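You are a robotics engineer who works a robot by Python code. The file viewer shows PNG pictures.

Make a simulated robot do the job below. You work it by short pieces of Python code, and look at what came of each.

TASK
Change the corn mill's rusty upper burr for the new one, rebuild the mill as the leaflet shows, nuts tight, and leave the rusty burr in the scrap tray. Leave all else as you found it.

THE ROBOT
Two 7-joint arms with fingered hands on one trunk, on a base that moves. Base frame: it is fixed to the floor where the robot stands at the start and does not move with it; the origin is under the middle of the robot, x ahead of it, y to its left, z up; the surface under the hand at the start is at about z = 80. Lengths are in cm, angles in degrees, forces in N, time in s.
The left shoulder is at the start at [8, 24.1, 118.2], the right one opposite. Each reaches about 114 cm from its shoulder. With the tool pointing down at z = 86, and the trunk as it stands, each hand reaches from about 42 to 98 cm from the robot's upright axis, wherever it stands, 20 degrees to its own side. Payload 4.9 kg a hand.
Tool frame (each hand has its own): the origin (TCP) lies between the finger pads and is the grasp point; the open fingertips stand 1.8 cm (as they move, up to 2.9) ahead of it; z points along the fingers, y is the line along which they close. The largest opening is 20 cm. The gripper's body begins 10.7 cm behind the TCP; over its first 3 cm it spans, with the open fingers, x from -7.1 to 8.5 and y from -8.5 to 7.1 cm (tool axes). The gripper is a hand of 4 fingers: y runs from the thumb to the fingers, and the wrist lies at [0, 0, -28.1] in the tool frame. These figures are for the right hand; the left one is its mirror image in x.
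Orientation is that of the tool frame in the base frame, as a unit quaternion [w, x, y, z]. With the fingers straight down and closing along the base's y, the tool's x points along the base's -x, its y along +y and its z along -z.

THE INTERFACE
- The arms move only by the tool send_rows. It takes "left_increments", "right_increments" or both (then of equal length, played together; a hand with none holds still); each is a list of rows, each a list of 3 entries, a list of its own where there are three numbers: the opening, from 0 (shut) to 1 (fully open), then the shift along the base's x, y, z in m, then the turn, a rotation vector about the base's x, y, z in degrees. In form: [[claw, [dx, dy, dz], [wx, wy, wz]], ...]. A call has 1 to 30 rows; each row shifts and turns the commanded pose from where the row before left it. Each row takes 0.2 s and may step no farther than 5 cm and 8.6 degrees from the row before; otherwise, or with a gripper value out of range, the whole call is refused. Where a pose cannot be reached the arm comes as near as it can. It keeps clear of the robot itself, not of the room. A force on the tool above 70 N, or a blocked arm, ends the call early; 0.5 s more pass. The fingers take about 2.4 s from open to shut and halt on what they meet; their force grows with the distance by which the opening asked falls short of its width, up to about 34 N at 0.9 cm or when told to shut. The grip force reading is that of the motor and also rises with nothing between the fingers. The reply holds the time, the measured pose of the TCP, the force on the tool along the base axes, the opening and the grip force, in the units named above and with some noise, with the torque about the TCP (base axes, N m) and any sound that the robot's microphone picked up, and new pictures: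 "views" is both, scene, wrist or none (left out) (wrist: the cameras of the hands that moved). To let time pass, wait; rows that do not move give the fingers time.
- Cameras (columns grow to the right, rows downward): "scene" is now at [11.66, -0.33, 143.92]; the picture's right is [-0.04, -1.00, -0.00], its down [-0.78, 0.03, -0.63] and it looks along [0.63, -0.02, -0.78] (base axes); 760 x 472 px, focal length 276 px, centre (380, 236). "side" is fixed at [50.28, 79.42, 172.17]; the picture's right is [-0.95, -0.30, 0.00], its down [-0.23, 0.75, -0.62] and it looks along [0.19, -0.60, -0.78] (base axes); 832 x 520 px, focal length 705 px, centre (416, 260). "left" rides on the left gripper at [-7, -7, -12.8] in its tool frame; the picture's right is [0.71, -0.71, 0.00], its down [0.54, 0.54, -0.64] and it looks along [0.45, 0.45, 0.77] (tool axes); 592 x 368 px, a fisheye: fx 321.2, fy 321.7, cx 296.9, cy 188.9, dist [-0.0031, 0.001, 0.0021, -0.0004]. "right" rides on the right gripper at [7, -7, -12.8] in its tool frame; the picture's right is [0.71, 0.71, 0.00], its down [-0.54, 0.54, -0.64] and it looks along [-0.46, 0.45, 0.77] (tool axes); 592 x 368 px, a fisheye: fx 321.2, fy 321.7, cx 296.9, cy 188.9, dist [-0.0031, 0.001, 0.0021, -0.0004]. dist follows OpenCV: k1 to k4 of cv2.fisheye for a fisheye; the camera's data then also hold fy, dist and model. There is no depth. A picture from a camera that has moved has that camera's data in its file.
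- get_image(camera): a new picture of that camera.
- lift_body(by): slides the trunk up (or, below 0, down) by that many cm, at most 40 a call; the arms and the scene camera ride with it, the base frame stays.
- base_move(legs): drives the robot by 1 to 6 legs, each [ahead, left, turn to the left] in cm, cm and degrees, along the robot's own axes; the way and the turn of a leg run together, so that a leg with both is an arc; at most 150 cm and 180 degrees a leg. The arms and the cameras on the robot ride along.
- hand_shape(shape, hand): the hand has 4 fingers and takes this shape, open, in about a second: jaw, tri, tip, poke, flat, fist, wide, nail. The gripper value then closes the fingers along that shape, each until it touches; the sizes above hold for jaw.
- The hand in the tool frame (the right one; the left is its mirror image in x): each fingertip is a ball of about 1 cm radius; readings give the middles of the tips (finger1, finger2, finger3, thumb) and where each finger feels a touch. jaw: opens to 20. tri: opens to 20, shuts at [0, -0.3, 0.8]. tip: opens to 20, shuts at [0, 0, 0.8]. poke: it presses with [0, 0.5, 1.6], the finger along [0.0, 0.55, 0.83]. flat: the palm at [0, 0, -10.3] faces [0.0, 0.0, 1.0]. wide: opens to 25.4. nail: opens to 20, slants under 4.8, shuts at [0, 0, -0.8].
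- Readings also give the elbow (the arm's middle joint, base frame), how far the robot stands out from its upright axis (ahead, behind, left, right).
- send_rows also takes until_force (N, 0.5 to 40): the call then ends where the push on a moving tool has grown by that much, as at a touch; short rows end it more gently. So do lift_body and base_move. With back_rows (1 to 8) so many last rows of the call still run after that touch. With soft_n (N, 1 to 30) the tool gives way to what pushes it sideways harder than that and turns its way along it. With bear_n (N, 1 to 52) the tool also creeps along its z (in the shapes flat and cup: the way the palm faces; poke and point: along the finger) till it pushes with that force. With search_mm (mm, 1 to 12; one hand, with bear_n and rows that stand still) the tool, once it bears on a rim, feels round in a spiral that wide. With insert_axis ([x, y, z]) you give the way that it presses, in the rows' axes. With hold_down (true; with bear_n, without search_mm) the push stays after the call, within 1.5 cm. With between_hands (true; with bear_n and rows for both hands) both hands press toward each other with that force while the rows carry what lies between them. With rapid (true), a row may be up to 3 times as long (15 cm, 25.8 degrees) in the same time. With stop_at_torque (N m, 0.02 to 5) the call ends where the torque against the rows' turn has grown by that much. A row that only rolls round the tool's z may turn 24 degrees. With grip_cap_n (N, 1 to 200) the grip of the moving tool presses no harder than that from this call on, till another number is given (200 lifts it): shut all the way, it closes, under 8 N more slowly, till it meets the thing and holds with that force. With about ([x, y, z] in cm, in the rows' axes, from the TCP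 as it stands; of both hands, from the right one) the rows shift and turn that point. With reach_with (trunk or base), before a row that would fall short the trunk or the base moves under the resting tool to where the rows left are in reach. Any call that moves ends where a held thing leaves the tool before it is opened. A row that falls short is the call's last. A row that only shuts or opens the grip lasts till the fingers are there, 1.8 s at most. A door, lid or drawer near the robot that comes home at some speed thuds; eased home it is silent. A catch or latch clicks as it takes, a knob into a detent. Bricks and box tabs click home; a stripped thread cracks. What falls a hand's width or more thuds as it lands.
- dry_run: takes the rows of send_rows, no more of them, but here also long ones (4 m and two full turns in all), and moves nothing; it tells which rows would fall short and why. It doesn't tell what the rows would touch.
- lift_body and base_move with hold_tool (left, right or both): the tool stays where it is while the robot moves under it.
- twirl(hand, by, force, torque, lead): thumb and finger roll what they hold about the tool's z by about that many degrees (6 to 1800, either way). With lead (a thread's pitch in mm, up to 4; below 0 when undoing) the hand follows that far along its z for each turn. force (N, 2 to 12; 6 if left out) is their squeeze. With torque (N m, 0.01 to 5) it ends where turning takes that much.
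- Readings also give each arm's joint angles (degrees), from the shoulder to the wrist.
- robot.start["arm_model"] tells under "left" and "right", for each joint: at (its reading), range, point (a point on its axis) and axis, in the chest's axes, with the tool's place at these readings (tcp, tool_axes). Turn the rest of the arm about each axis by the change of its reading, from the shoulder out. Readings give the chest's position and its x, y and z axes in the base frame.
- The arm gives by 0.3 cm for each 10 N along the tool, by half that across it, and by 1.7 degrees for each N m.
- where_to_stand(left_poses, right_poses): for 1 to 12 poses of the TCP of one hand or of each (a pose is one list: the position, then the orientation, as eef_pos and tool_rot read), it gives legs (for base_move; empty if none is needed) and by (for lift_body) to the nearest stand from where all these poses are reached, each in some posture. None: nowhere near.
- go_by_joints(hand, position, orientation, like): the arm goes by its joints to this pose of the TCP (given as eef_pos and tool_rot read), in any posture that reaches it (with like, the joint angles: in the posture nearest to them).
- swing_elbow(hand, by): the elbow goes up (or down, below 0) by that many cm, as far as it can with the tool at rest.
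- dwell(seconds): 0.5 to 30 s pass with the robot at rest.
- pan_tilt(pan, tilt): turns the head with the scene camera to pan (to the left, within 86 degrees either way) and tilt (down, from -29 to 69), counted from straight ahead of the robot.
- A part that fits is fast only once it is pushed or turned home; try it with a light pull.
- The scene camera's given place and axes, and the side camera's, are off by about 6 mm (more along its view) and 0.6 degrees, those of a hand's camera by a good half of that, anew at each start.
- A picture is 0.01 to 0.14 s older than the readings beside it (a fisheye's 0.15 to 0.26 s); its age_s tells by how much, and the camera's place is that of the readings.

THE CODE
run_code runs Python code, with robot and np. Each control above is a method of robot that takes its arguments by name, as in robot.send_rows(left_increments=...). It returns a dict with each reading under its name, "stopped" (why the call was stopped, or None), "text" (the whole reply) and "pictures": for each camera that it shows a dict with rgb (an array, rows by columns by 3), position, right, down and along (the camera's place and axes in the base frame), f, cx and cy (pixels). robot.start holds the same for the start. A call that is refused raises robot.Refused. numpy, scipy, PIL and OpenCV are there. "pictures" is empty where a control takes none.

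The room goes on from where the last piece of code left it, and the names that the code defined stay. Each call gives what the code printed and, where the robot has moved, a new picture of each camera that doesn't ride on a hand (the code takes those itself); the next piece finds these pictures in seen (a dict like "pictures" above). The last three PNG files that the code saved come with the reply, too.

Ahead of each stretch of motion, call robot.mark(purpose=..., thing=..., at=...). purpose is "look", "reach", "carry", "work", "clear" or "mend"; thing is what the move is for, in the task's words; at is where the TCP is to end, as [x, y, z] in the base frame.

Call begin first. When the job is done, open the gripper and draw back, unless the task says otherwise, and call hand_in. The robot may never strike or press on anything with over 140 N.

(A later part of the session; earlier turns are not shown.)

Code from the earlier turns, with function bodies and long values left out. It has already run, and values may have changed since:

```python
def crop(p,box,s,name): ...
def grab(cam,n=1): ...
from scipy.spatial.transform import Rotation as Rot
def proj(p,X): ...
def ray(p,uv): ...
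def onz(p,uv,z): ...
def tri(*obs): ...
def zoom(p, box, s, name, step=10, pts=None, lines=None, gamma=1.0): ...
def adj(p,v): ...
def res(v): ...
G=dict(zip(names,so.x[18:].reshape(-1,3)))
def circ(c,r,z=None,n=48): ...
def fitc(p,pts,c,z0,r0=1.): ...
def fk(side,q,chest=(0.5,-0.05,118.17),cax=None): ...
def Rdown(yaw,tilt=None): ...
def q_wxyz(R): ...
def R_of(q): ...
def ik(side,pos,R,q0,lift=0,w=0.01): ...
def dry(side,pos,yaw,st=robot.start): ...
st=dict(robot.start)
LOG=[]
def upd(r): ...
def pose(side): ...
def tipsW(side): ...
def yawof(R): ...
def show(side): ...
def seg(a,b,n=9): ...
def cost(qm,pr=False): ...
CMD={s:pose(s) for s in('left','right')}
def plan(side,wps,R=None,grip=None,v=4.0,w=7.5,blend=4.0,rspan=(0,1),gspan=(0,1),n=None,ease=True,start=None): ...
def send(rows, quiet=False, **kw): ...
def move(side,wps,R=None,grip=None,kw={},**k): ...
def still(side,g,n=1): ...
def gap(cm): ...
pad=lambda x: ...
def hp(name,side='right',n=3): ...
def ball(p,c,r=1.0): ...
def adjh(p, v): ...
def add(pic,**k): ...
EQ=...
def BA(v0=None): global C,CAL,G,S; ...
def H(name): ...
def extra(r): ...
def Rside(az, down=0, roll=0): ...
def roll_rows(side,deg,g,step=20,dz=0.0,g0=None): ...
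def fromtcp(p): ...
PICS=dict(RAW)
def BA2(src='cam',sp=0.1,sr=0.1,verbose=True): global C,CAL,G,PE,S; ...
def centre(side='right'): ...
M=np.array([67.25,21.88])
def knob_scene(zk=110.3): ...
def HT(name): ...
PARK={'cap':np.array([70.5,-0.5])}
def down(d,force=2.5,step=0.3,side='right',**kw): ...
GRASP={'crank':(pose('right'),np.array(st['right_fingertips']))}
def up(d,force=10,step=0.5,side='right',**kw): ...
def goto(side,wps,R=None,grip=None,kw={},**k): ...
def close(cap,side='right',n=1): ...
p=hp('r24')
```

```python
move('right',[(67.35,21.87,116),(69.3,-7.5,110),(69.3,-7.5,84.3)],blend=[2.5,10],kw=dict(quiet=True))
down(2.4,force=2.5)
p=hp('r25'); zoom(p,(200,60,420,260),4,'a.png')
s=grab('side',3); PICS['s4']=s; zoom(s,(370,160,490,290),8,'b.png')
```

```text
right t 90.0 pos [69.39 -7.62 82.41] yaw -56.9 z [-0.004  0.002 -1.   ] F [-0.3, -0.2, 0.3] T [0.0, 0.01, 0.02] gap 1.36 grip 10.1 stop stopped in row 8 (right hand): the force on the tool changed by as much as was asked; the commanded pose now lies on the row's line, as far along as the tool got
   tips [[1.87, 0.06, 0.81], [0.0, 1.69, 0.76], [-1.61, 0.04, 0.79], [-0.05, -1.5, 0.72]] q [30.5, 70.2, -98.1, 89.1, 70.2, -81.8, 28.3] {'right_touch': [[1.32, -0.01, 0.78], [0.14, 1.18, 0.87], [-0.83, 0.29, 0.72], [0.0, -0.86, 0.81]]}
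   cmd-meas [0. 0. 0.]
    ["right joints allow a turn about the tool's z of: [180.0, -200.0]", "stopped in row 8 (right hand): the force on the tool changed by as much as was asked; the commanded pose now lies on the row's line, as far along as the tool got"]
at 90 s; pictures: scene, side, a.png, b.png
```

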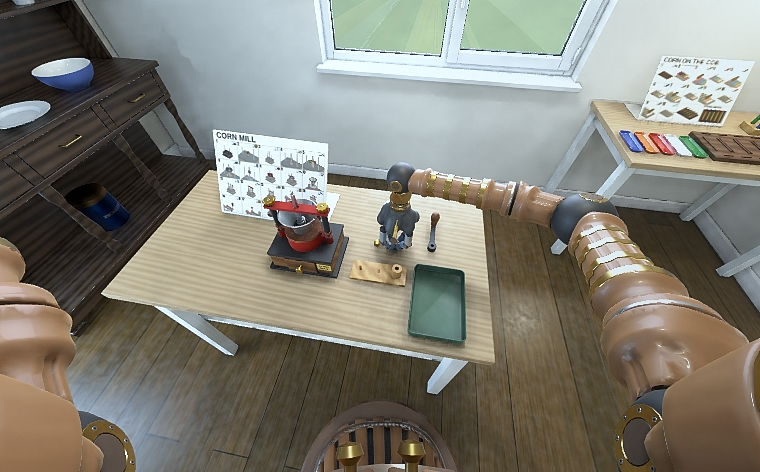

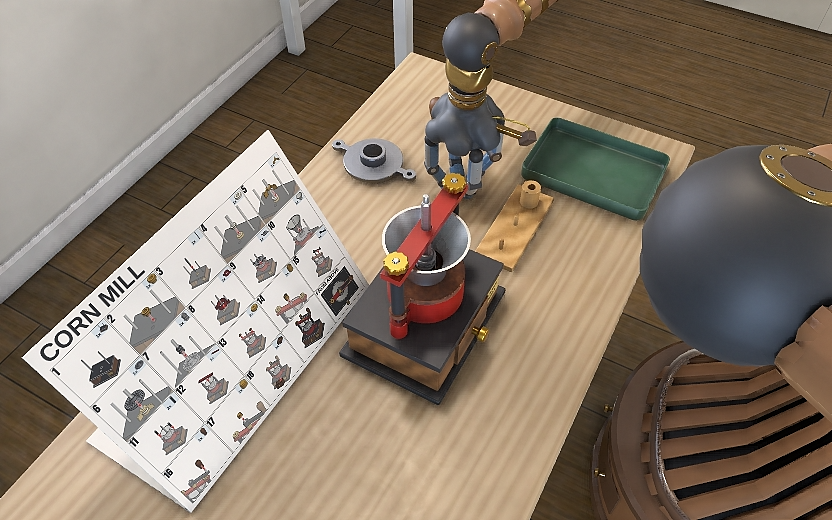

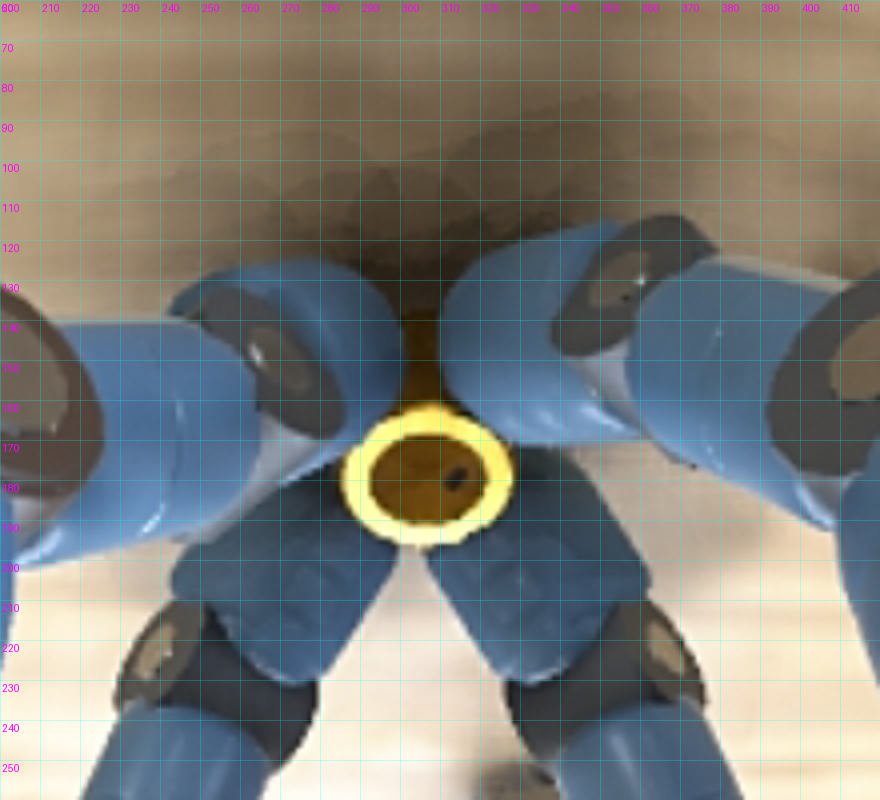

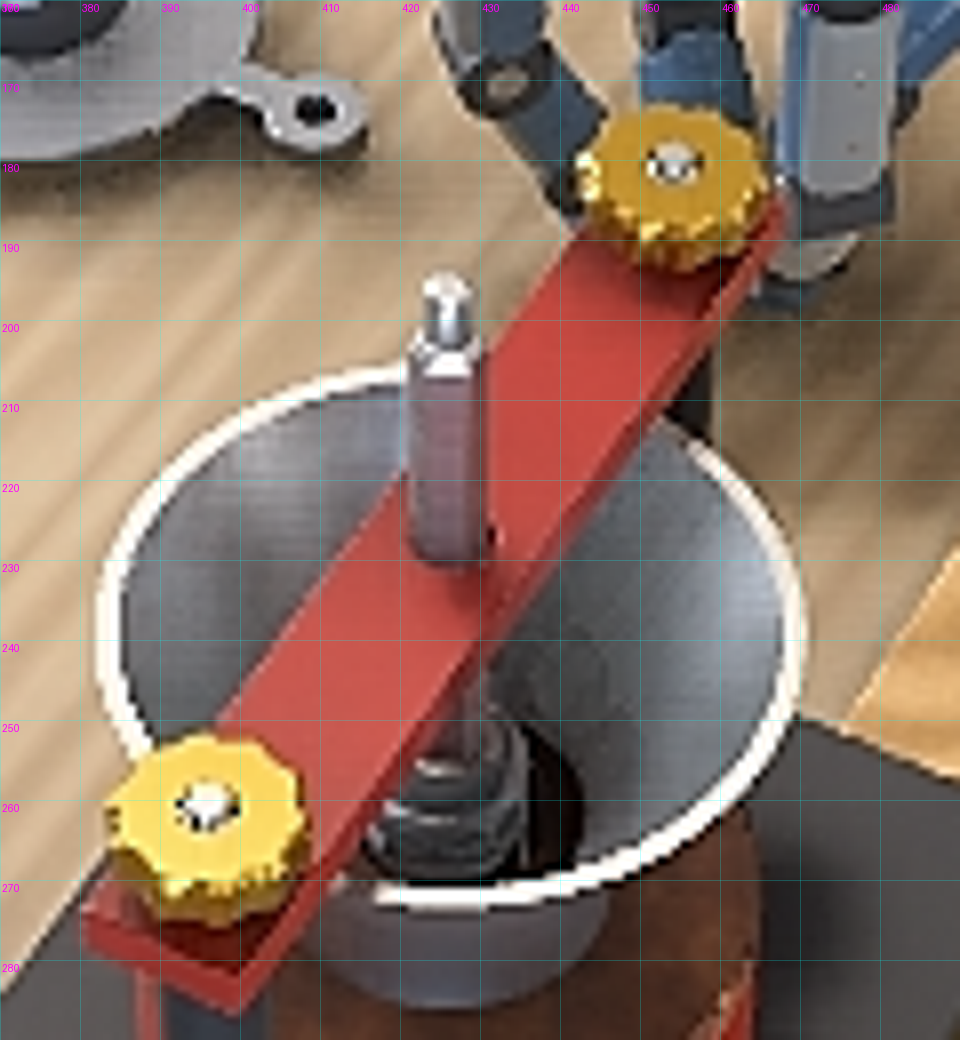

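```python
PARK['bush']=pose('right')
PICS['r19'].keys()
add('r19',rodL=(413.5,117.5)); add('r15',rodL=(407.3,115.5))
add('r19',rodR=(190,119)); add('r15',rodR=(192.3,116.8)); add('r5',rodR=(272.3,7)); add('S',rodR=(454.3,180.5))
EQ.append(('rodL','rodR'))
cs=BA2('tcp',verbose=False); print(G['rodL'],G['rodR'],G['cap'],G['brFL'],(G['rodL']+G['rodR'])/2,np.linalg.norm(G['rodL']-G['rodR']))
RL=G['rodL'][:2].copy(); RR=G['rodR'][:2].copy()
robot.mark(purpose='clear',thing='brass bush',at=[69.4,-7.6,86])
send({'right':still('right',gap(4.2),1)},quiet=True)
move('right',[(69.39,-7.62,86)],v=2.5,kw=dict(quiet=True))
p=hp('bush_parked'); zoom(p,(200,20,420,220),4,'a.png')
robot.mark(purpose='reach',thing='right thumb nut',at=[RR[0],RR[1],105.1])
move('right',[(68.5,-5,111),(RR[0],RR[1],113),(RR[0],RR[1],109)],Rdown(-86),gap(4.4),blend=[10,3])
p=hp('r26'); zoom(p,(150,30,450,250),4,'b.png')
```

```text
cost 63.5
[[ 0.83  0.65 -0.43 -0.05  0.22 -0.25]
 [-0.64  0.3   0.12 -0.43  0.44  0.28]
 [-0.39  0.19  0.02  0.97  0.34  0.05]]
[ 68.90382588  29.59511736 104.50809388] [ 65.67720299  14.05565606 104.53077293] [ 67.28529625  21.76926471 109.21487405] [ 67.79959659  31.33230283 102.88498655] [ 67.29051444  21.82538671 104.51943341] 15.870931510938926
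right t 96.3 pos [ 65.7   14.18 108.95] yaw -85.9 z [-0.001 -0.001 -1.   ] F [0.1, 0.3, -0.1] T [0.05, 0.0, -0.02] gap 4.44 grip 0.1 stop None
   tips [[3.29, 0.01, 0.8], [-0.02, 3.07, 0.78], [-3.13, -0.02, 0.85], [0.05, -3.15, 0.8]] q [6.9, 85.8, -81.4, 85.8, 85.0, -98.1, 74.0] {}
   cmd-meas [-0.02 -0.12  0.05]
    ["right joints allow a turn about the tool's z of: [100.0, -240.0]"]
at 96 s; pictures: scene, side, a.png, b.png
```

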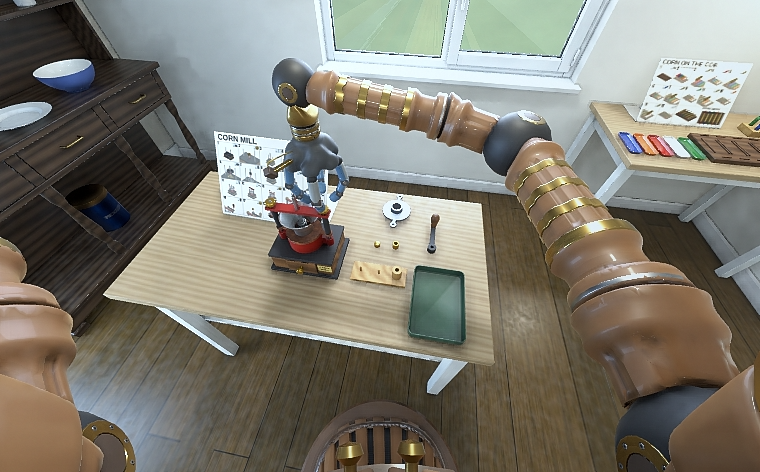

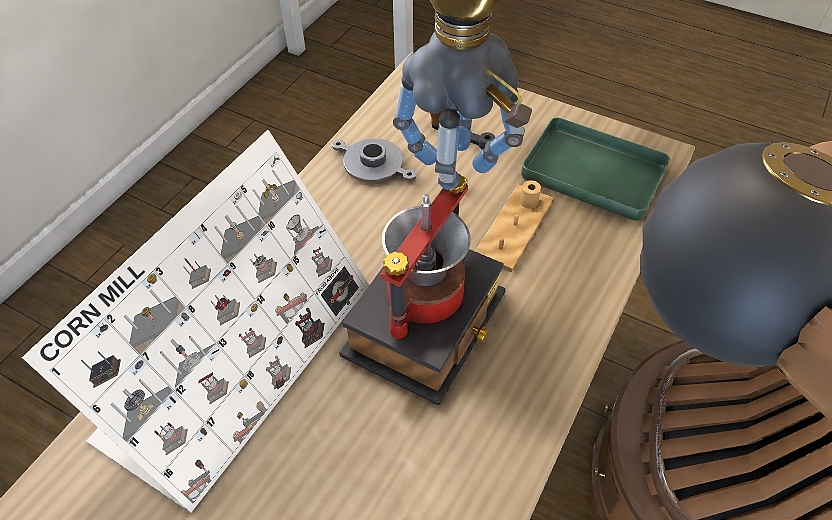

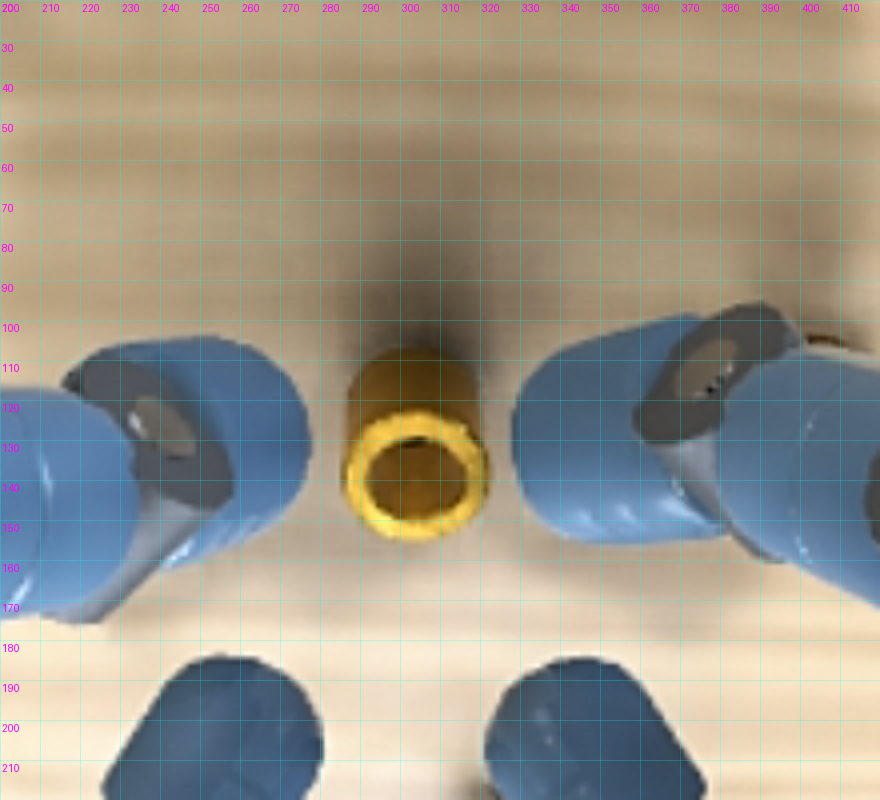

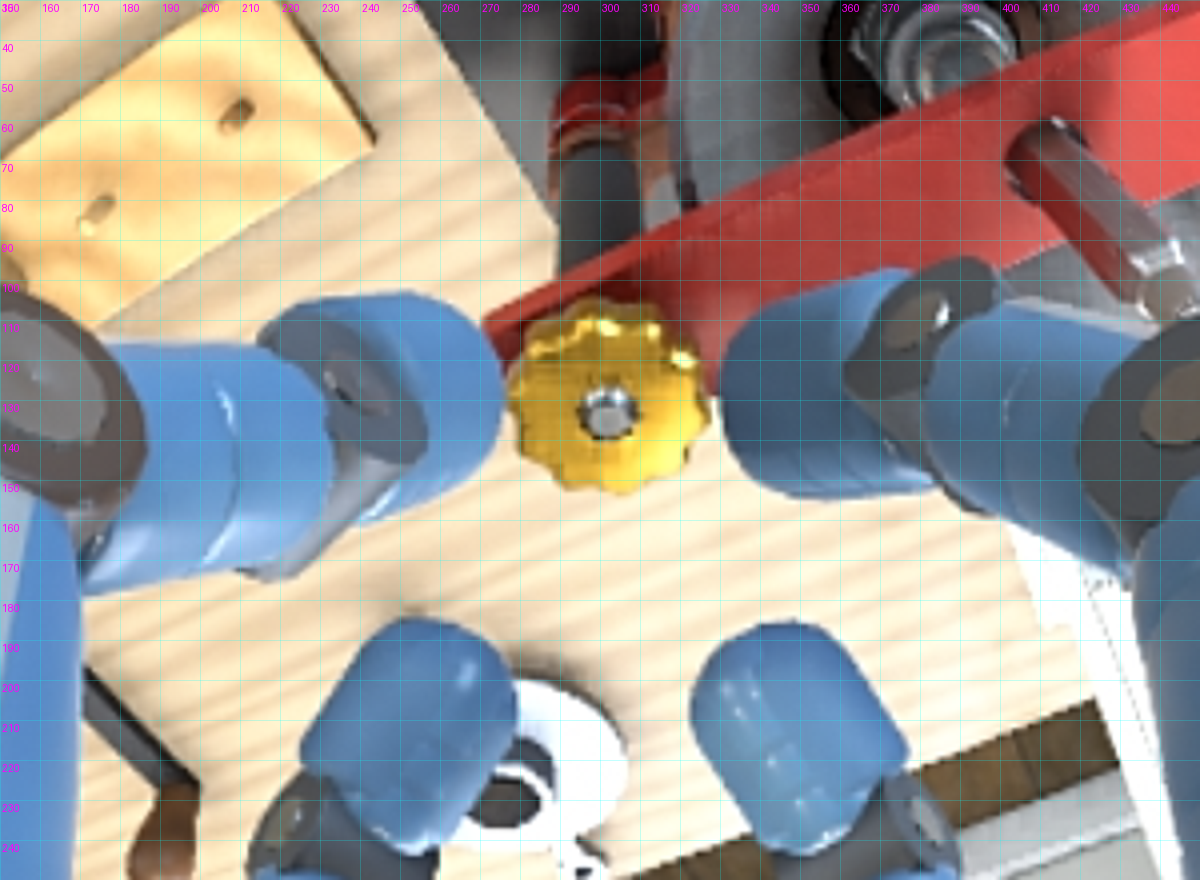

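```python
move('right',[(RR[0],RR[1],104.9)],v=1.0,kw=dict(until_force=3,quiet=True))
close(18); centre(); p=hp('r27'); zoom(p,(200,60,450,260),4,'a.png')
robot.mark(purpose='work',thing='right thumb nut',at=[RR[0],RR[1],104.9])
send({'right':roll_rows('right',10,0.0,step=5)+still('right',0.0,2)},stop_at_torque=0.8)
p=hp('r28'); zoom(p,(200,60,450,260),4,'b.png')
```

```text
right t 100.9 pos [ 65.68  14.12 104.85] yaw -85.9 z [-0.001  0.001 -1.   ] F [1.7, 2.4, 0.0] T [0.05, 0.01, -0.05] gap 2.74 grip 17.5 stop None
   tips [[2.2, -0.01, 0.82], [-0.12, 2.13, 0.7], [-2.15, 0.02, 0.82], [-0.07, -2.28, 0.67]] q [7.2, 82.7, -83.1, 86.0, 82.0, -96.1, 73.8] {'right_touch': [[1.53, 0.09, 0.77], [0.17, 1.52, 0.77], [-1.45, -0.01, 0.82], [-0.02, -1.58, 0.7]]}
   cmd-meas [-0.   -0.06  0.05]
    ["right joints allow a turn about the tool's z of: [100.0, -240.0]"]
   centre tool [ 0.02 -0.07] r 2.19 world [ 65.6   14.14 104.1 ]
right t 101.9 pos [ 65.69  14.09 104.85] yaw -76.2 z [-0.     0.003 -1.   ] F [2.9, 3.9, -3.2] T [0.07, -0.08, -0.12] gap 2.71 grip 18.3 stop None
   tips [[2.25, 0.32, 0.81], [-0.13, 2.15, 0.85], [-1.98, -0.21, 0.73], [-0.05, -2.17, 0.66]] q [7.4, 83.6, -83.9, 86.2, 83.0, -95.3, 64.3] {'right_touch': [[1.62, 0.23, 0.79], [-0.12, 1.49, 0.78], [-1.41, -0.11, 0.73], [0.12, -1.5, 0.68]]}
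   cmd-meas [-0.01 -0.03  0.05]
    ["right joints allow a turn about the tool's z of: [110.0, -230.0]"]
at 102 s; pictures: scene, side, a.png, b.png
```

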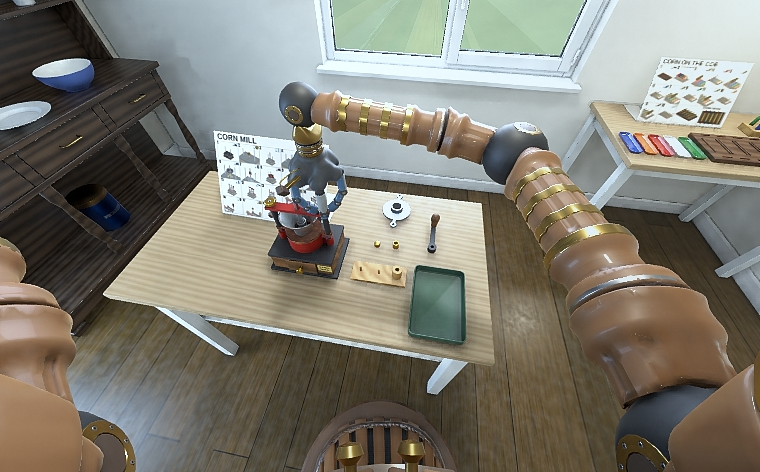

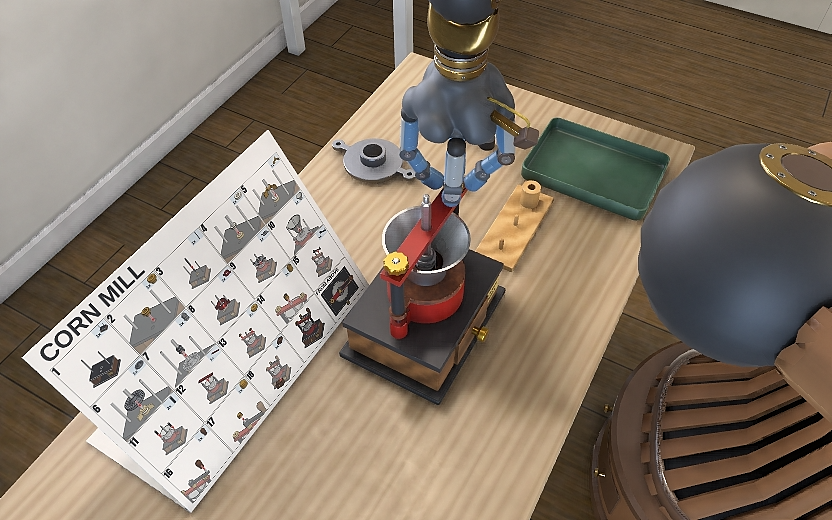

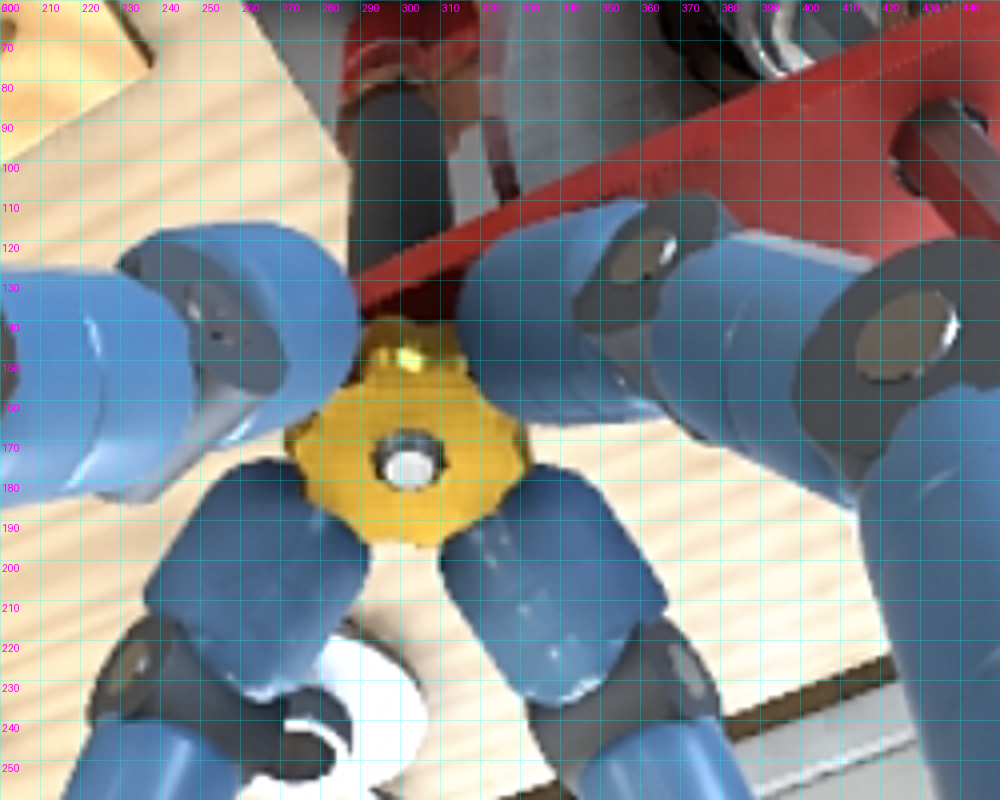

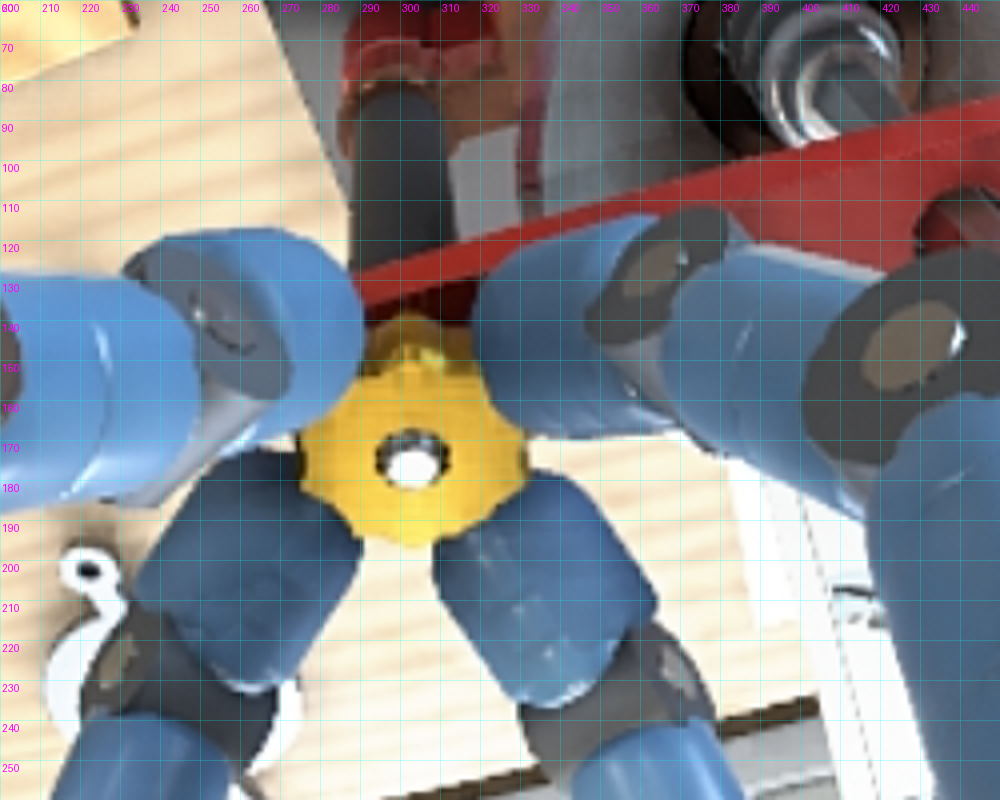

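```python
for d in (10,12,26):
    rows=roll_rows('right',d,0.0,step=7)
    if d==10: rows[0][1]=[0.0004,0.0005,-0.0003]
    r=send({'right':rows},stop_at_torque=0.6)
    if r['stopped']: break
p=hp('r29'); zoom(p,(200,60,450,260),4,'a.png')
zoom(grab('side',2),(330,140,520,410),4,'b.png',step=10)
```

```text
right t 102.8 pos [ 65.72  14.07 104.85] yaw -66.6 z [-0.002  0.004 -1.   ] F [1.8, 3.4, 0.5] T [0.1, -0.02, -0.32] gap 2.72 grip 17.8 stop None
   tips [[2.22, 0.4, 0.75], [-0.18, 2.07, 0.65], [-1.95, -0.39, 0.69], [-0.05, -2.17, 0.66]] q [7.4, 83.5, -83.8, 86.1, 83.0, -95.3, 54.7] {'right_touch': [[1.58, 0.19, 0.82], [-0.2, 1.37, 0.71], [-1.27, -0.14, 0.68], [0.0, -1.39, 0.69]]}
   cmd-meas [-0.    0.04  0.02]
    ["right joints allow a turn about the tool's z of: [120.0, -220.0]"]
right t 103.7 pos [ 65.79  14.09 104.75] yaw -54.3 z [-0.004  0.    -1.   ] F [0.8, 4.0, 0.7] T [-0.02, 0.06, -0.06] gap 2.73 grip 17.8 stop None
   tips [[2.23, -0.73, 0.79], [0.96, 2.06, 0.75], [-1.82, 0.72, 0.64], [-0.05, -2.17, 0.66]] q [7.3, 84.1, -84.5, 85.9, 83.7, -94.7, 42.1] {'right_touch': [[1.57, -0.44, 0.74], [0.62, 1.46, 0.75], [-1.2, 0.47, 0.62], [0.04, -1.5, 0.67]]}
   cmd-meas [-0.07  0.02  0.12]
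    ["right joints allow a turn about the tool's z of: [130.0, -210.0]"]
right t 105.1 pos [ 65.53  14.33 104.9 ] yaw -28.0 z [-0.002 -0.001 -1.   ] F [-4.5, 5.3, 0.1] T [-0.01, -0.03, 0.02] gap 2.72 grip 18.2 stop None
   tips [[1.95, -0.1, 0.74], [0.05, 2.05, 0.69], [-2.36, 0.16, 0.78], [-0.05, -2.17, 0.66]] q [7.2, 84.3, -85.1, 86.0, 84.0, -94.3, 16.3] {'right_touch': [[1.18, -0.07, 0.74], [-0.21, 1.48, 0.65], [-1.66, 0.07, 0.77], [-0.21, -1.57, 0.68]]}
   cmd-meas [ 0.19 -0.22 -0.03]
    ["right joints allow a turn about the tool's z of: [160.0, -180.0]"]
at 105 s; pictures: scene, side, a.png, b.png
```

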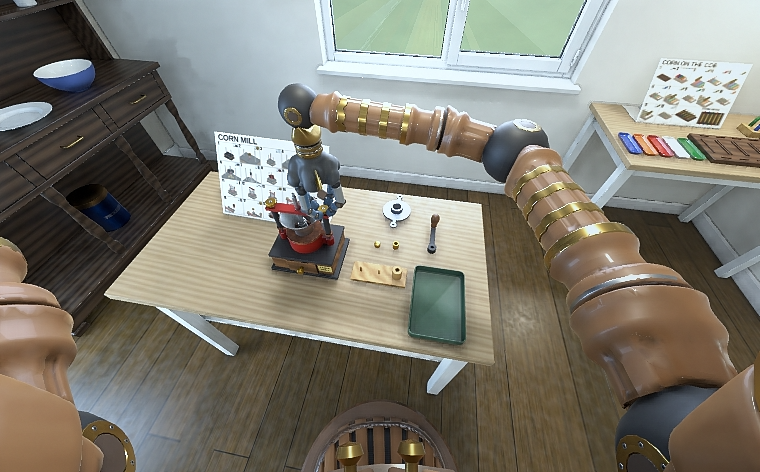

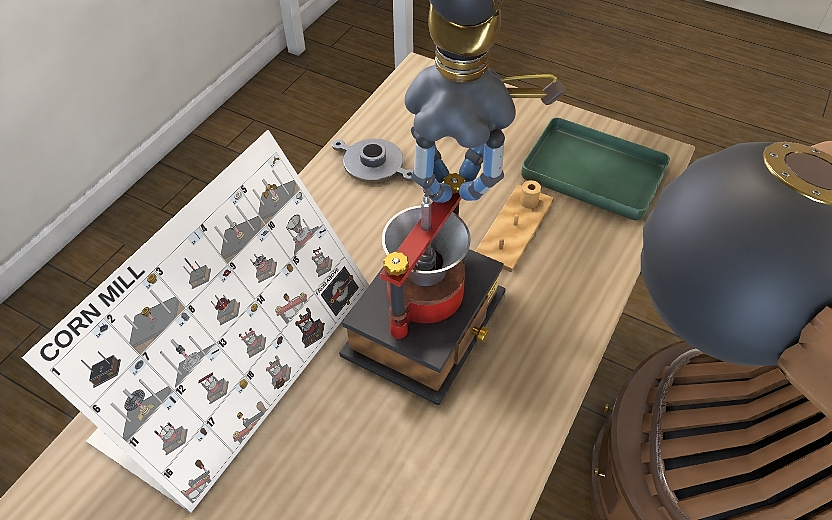

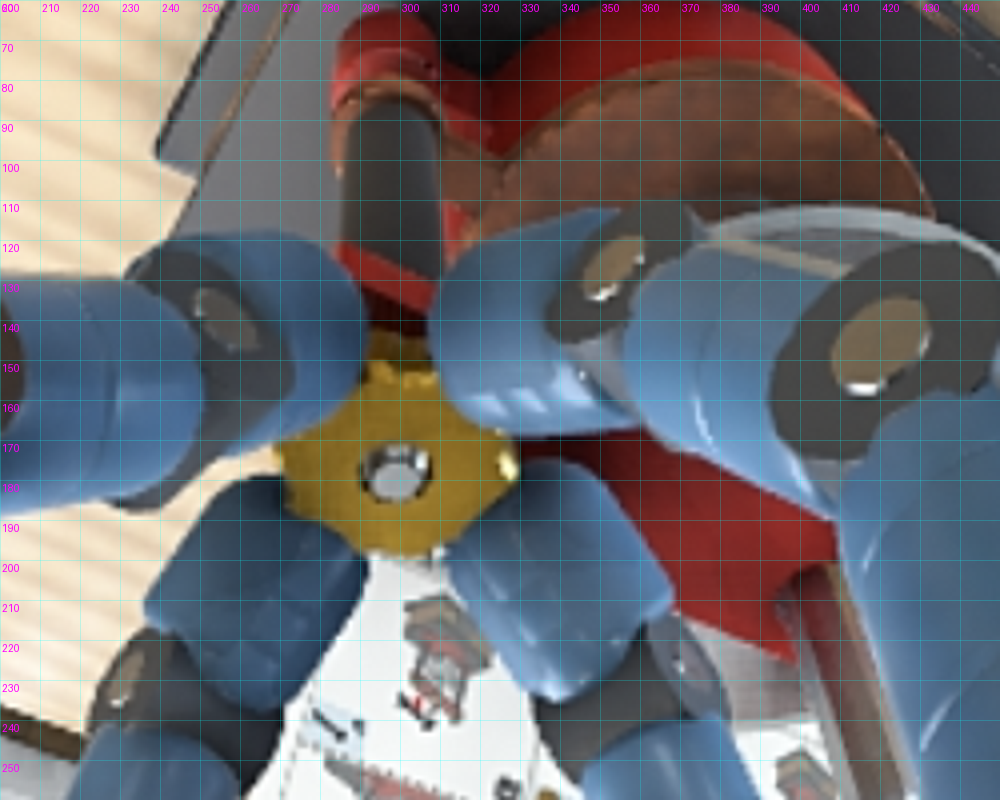

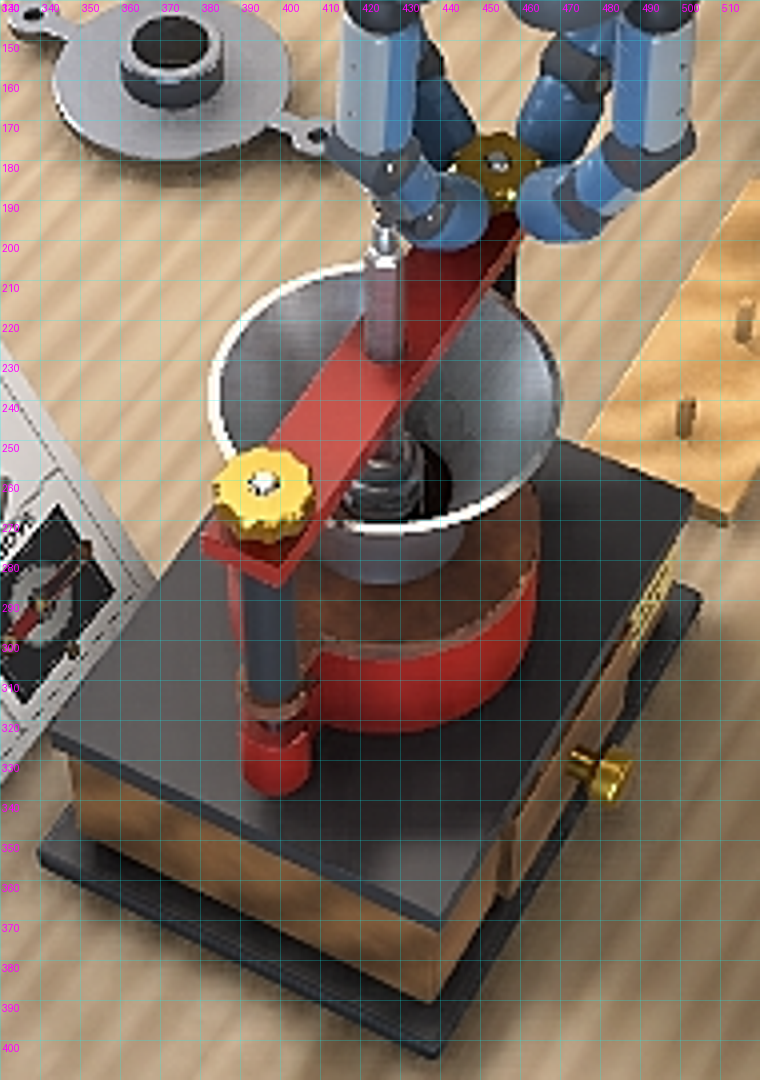

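```python
def stroke(deg,cap=10,og=4.3,fix=None,tq=0.6,step=15,**kw):
    rows=still('right',gap(og),1)+roll_rows('right',-deg,gap(og),step=20)
    if fix is not None: rows.append([gap(og),[float(x) for x in np.array(fix)/100],[0,0,0]])
    send({'right':rows+still('right',0.0,1)},grip_cap_n=cap,quiet=True); c=centre()
    r=send({'right':roll_rows('right',deg,0.0,step=step)},stop_at_torque=tq,**kw)
    return r
r=stroke(58)
p=hp('r30'); zoom(p,(200,60,450,260),4,'a.png')
```

```text
centre tool [ 0.15 -0.  ] r 2.29 world [ 65.49  14.31 104.07]
right t 110.9 pos [ 65.53  14.21 104.87] yaw -27.7 z [-0.003  0.003 -1.   ] F [1.9, 3.7, 0.8] T [0.05, 0.0, -0.04] gap 2.58 grip 9.6 stop None
   tips [[2.26, 0.03, 0.75], [0.05, 2.27, 0.75], [-1.98, -0.05, 0.79], [-0.04, -2.19, 0.78]] q [7.3, 84.0, -84.9, 85.8, 83.6, -94.4, 15.7] {'right_touch': [[1.57, 0.04, 0.86], [0.02, 1.48, 0.78], [-1.43, -0.02, 0.72], [0.06, -1.49, 0.72]]}
   cmd-meas [ 0.19 -0.1   0.  ]
    ["right joints allow a turn about the tool's z of: [160.0, -180.0]"]
at 111 s; pictures: scene, side, a.png
```

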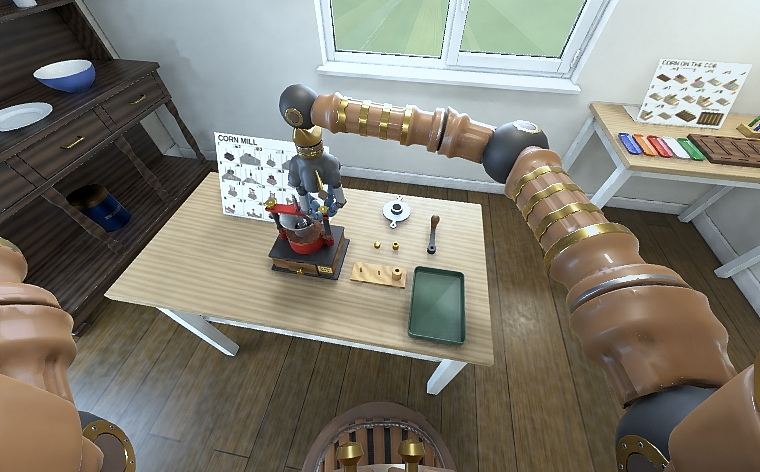

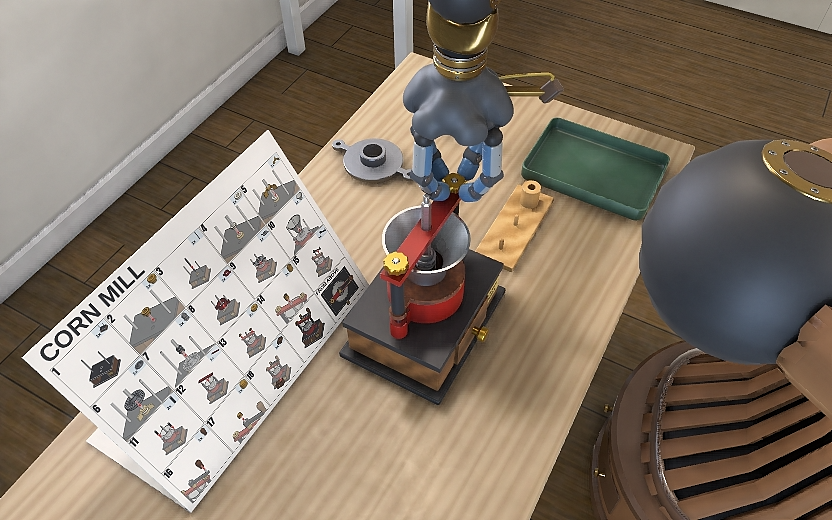

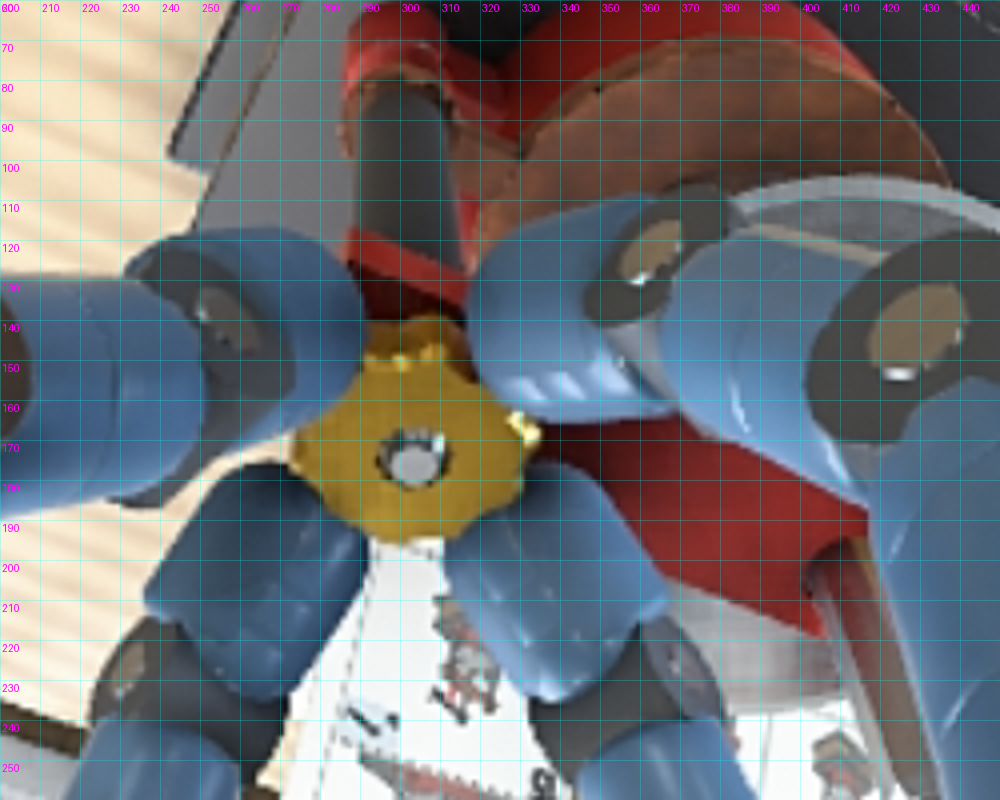

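```python
for i in range(2):
    r=stroke(58,fix=[0,0.06,0] if i==0 else None)
    if 'heard' in r or r['stopped']: break
p=hp('r31'); zoom(p,(200,60,450,260),4,'a.png')
```

```text
centre tool [0.15 0.03] r 2.26 world [ 65.64  14.27 104.13]
right t 116.5 pos [ 65.74  14.15 104.88] yaw -27.5 z [-0.    -0.002 -1.   ] F [-0.5, -0.3, -0.3] T [-0.01, 0.0, -0.03] gap 2.79 grip 9.4 stop None
   tips [[2.31, -0.04, 0.61], [-0.12, 2.22, 0.75], [-2.09, -0.01, 0.63], [-0.03, -2.18, 0.63]] q [7.2, 83.9, -85.0, 85.8, 83.3, -94.5, 15.7] {'right_touch': [[1.61, 0.01, 0.64], [0.08, 1.65, 0.68], [-1.38, 0.1, 0.71], [0.01, -1.59, 0.67]]}
   cmd-meas [-0.02  0.02 -0.01]
    ["right joints allow a turn about the tool's z of: [160.0, -180.0]"]
   centre tool [ 0.1  -0.02] r 2.25 world [ 65.72  14.24 104.14]
right t 121.2 pos [ 65.8   14.23 105.  ] yaw -27.7 z [-0.002  0.    -1.   ] F [0.5, 1.6, 0.2] T [0.0, 0.01, -0.05] gap 2.68 grip 7.7 stop None
   tips [[2.32, -0.04, 0.83], [0.03, 2.23, 0.84], [-2.16, 0.05, 0.63], [0.06, -2.23, 0.91]] q [7.2, 84.1, -85.0, 85.7, 83.7, -94.4, 15.7] {'right_touch': [[1.62, -0.08, 0.78], [-0.08, 1.45, 0.86], [-1.38, 0.1, 0.77], [0.1, -1.55, 0.78]]}
   cmd-meas [-0.08 -0.06 -0.13]
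    ["right joints allow a turn about the tool's z of: [160.0, -180.0]"]
at 121 s; pictures: scene, side, a.png
```

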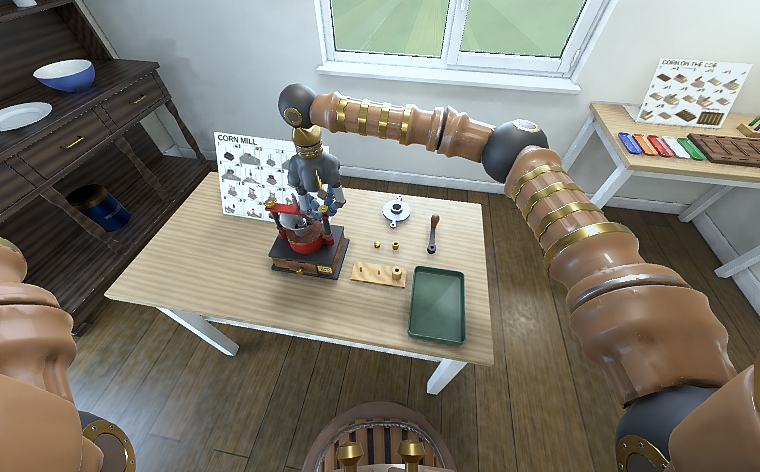

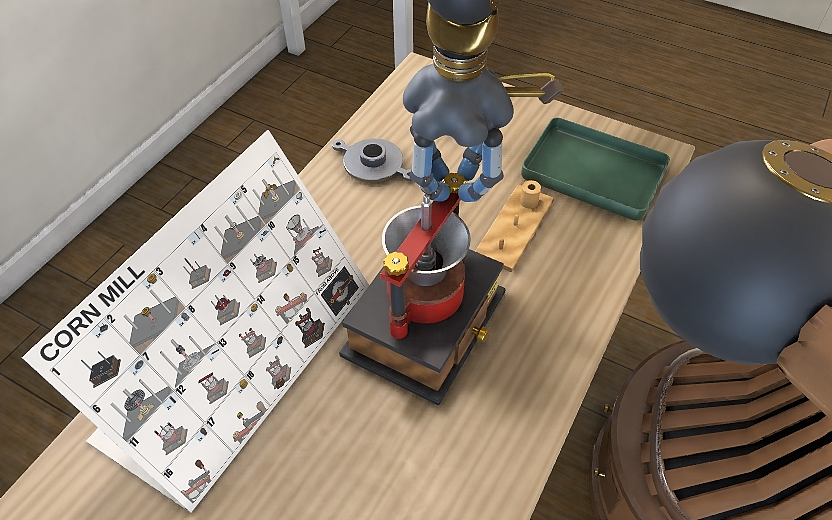

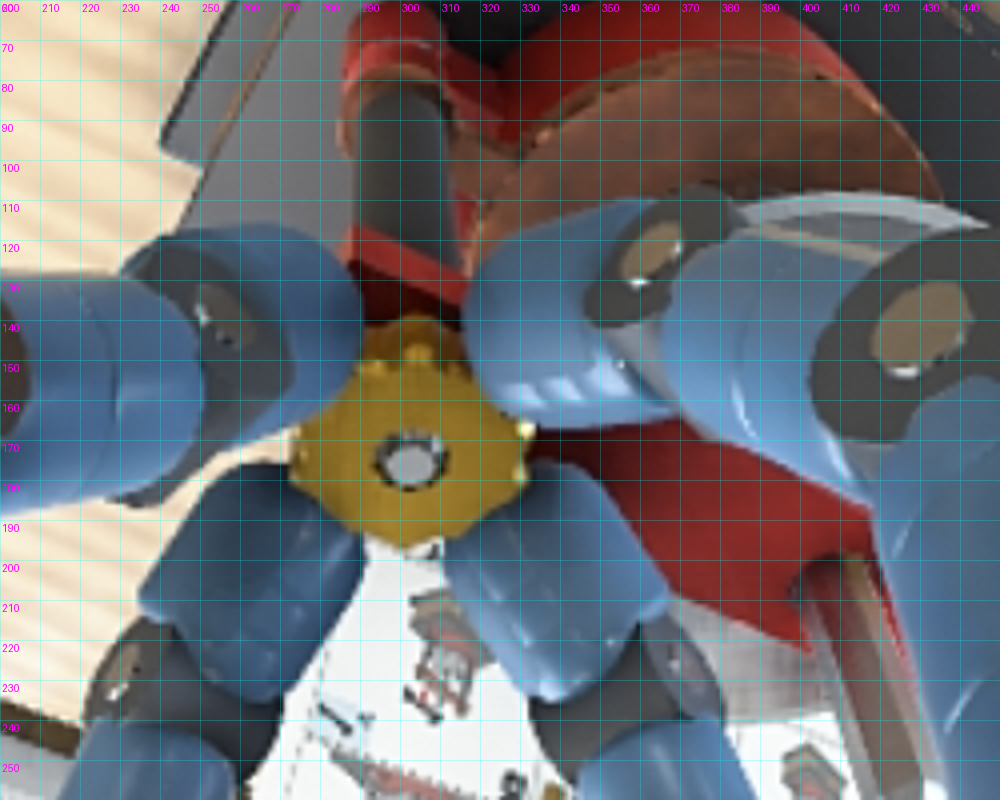

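```python
print([(l['time_s'],l['heard']) for l in LOG if 'heard' in l])
TC=adjh(fromtcp(dict(PICS['r31'],tcp=(np.zeros(3),Rot.identity()))),CAL[12:18])   # hand camera in the tool frame
def onplane(p,uv,ax,val):
    o,d=ray(p,uv); return o+d*(val-o[ax])/d[ax]
for hw in (1.0,1.2):
    print(hw,'PIP',onplane(TC,(430.5,143),1,-hw).round(2),'DIP',onplane(TC,(362.5,123),1,-hw).round(2),'edge',onplane(TC,(403,150),1,-hw).round(2))
    print('  open4.4: PIP',onplane(TC,(444,132),1,-hw).round(2),'DIP',onplane(TC,(378,110),1,-hw).round(2))
zoom(PICS['r31'],(0,0,592,368),2.5,'a.png',step=20)
s=grab('side',3); zoom(adj(s,CAL[:6]),(390,90,520,250),8,'b.png',pts=[np.r_[M,108.9],np.r_[M,107.6]])
```

```text
[(35.4, 'pop')]
1.0 PIP [ 6.23 -1.   -5.01] DIP [ 4.36 -1.   -1.29] edge [ 5.35 -1.   -4.46]
  open4.4: PIP [ 6.78 -1.   -4.97] DIP [ 5.2  -1.   -1.24]
1.2 PIP [ 6.25 -1.2  -5.26] DIP [ 4.43 -1.2  -1.66] edge [ 5.39 -1.2  -4.73]
  open4.4: PIP [ 6.77 -1.2  -5.23] DIP [ 5.24 -1.2  -1.61]
at 121 s; pictures: a.png, b.png
```

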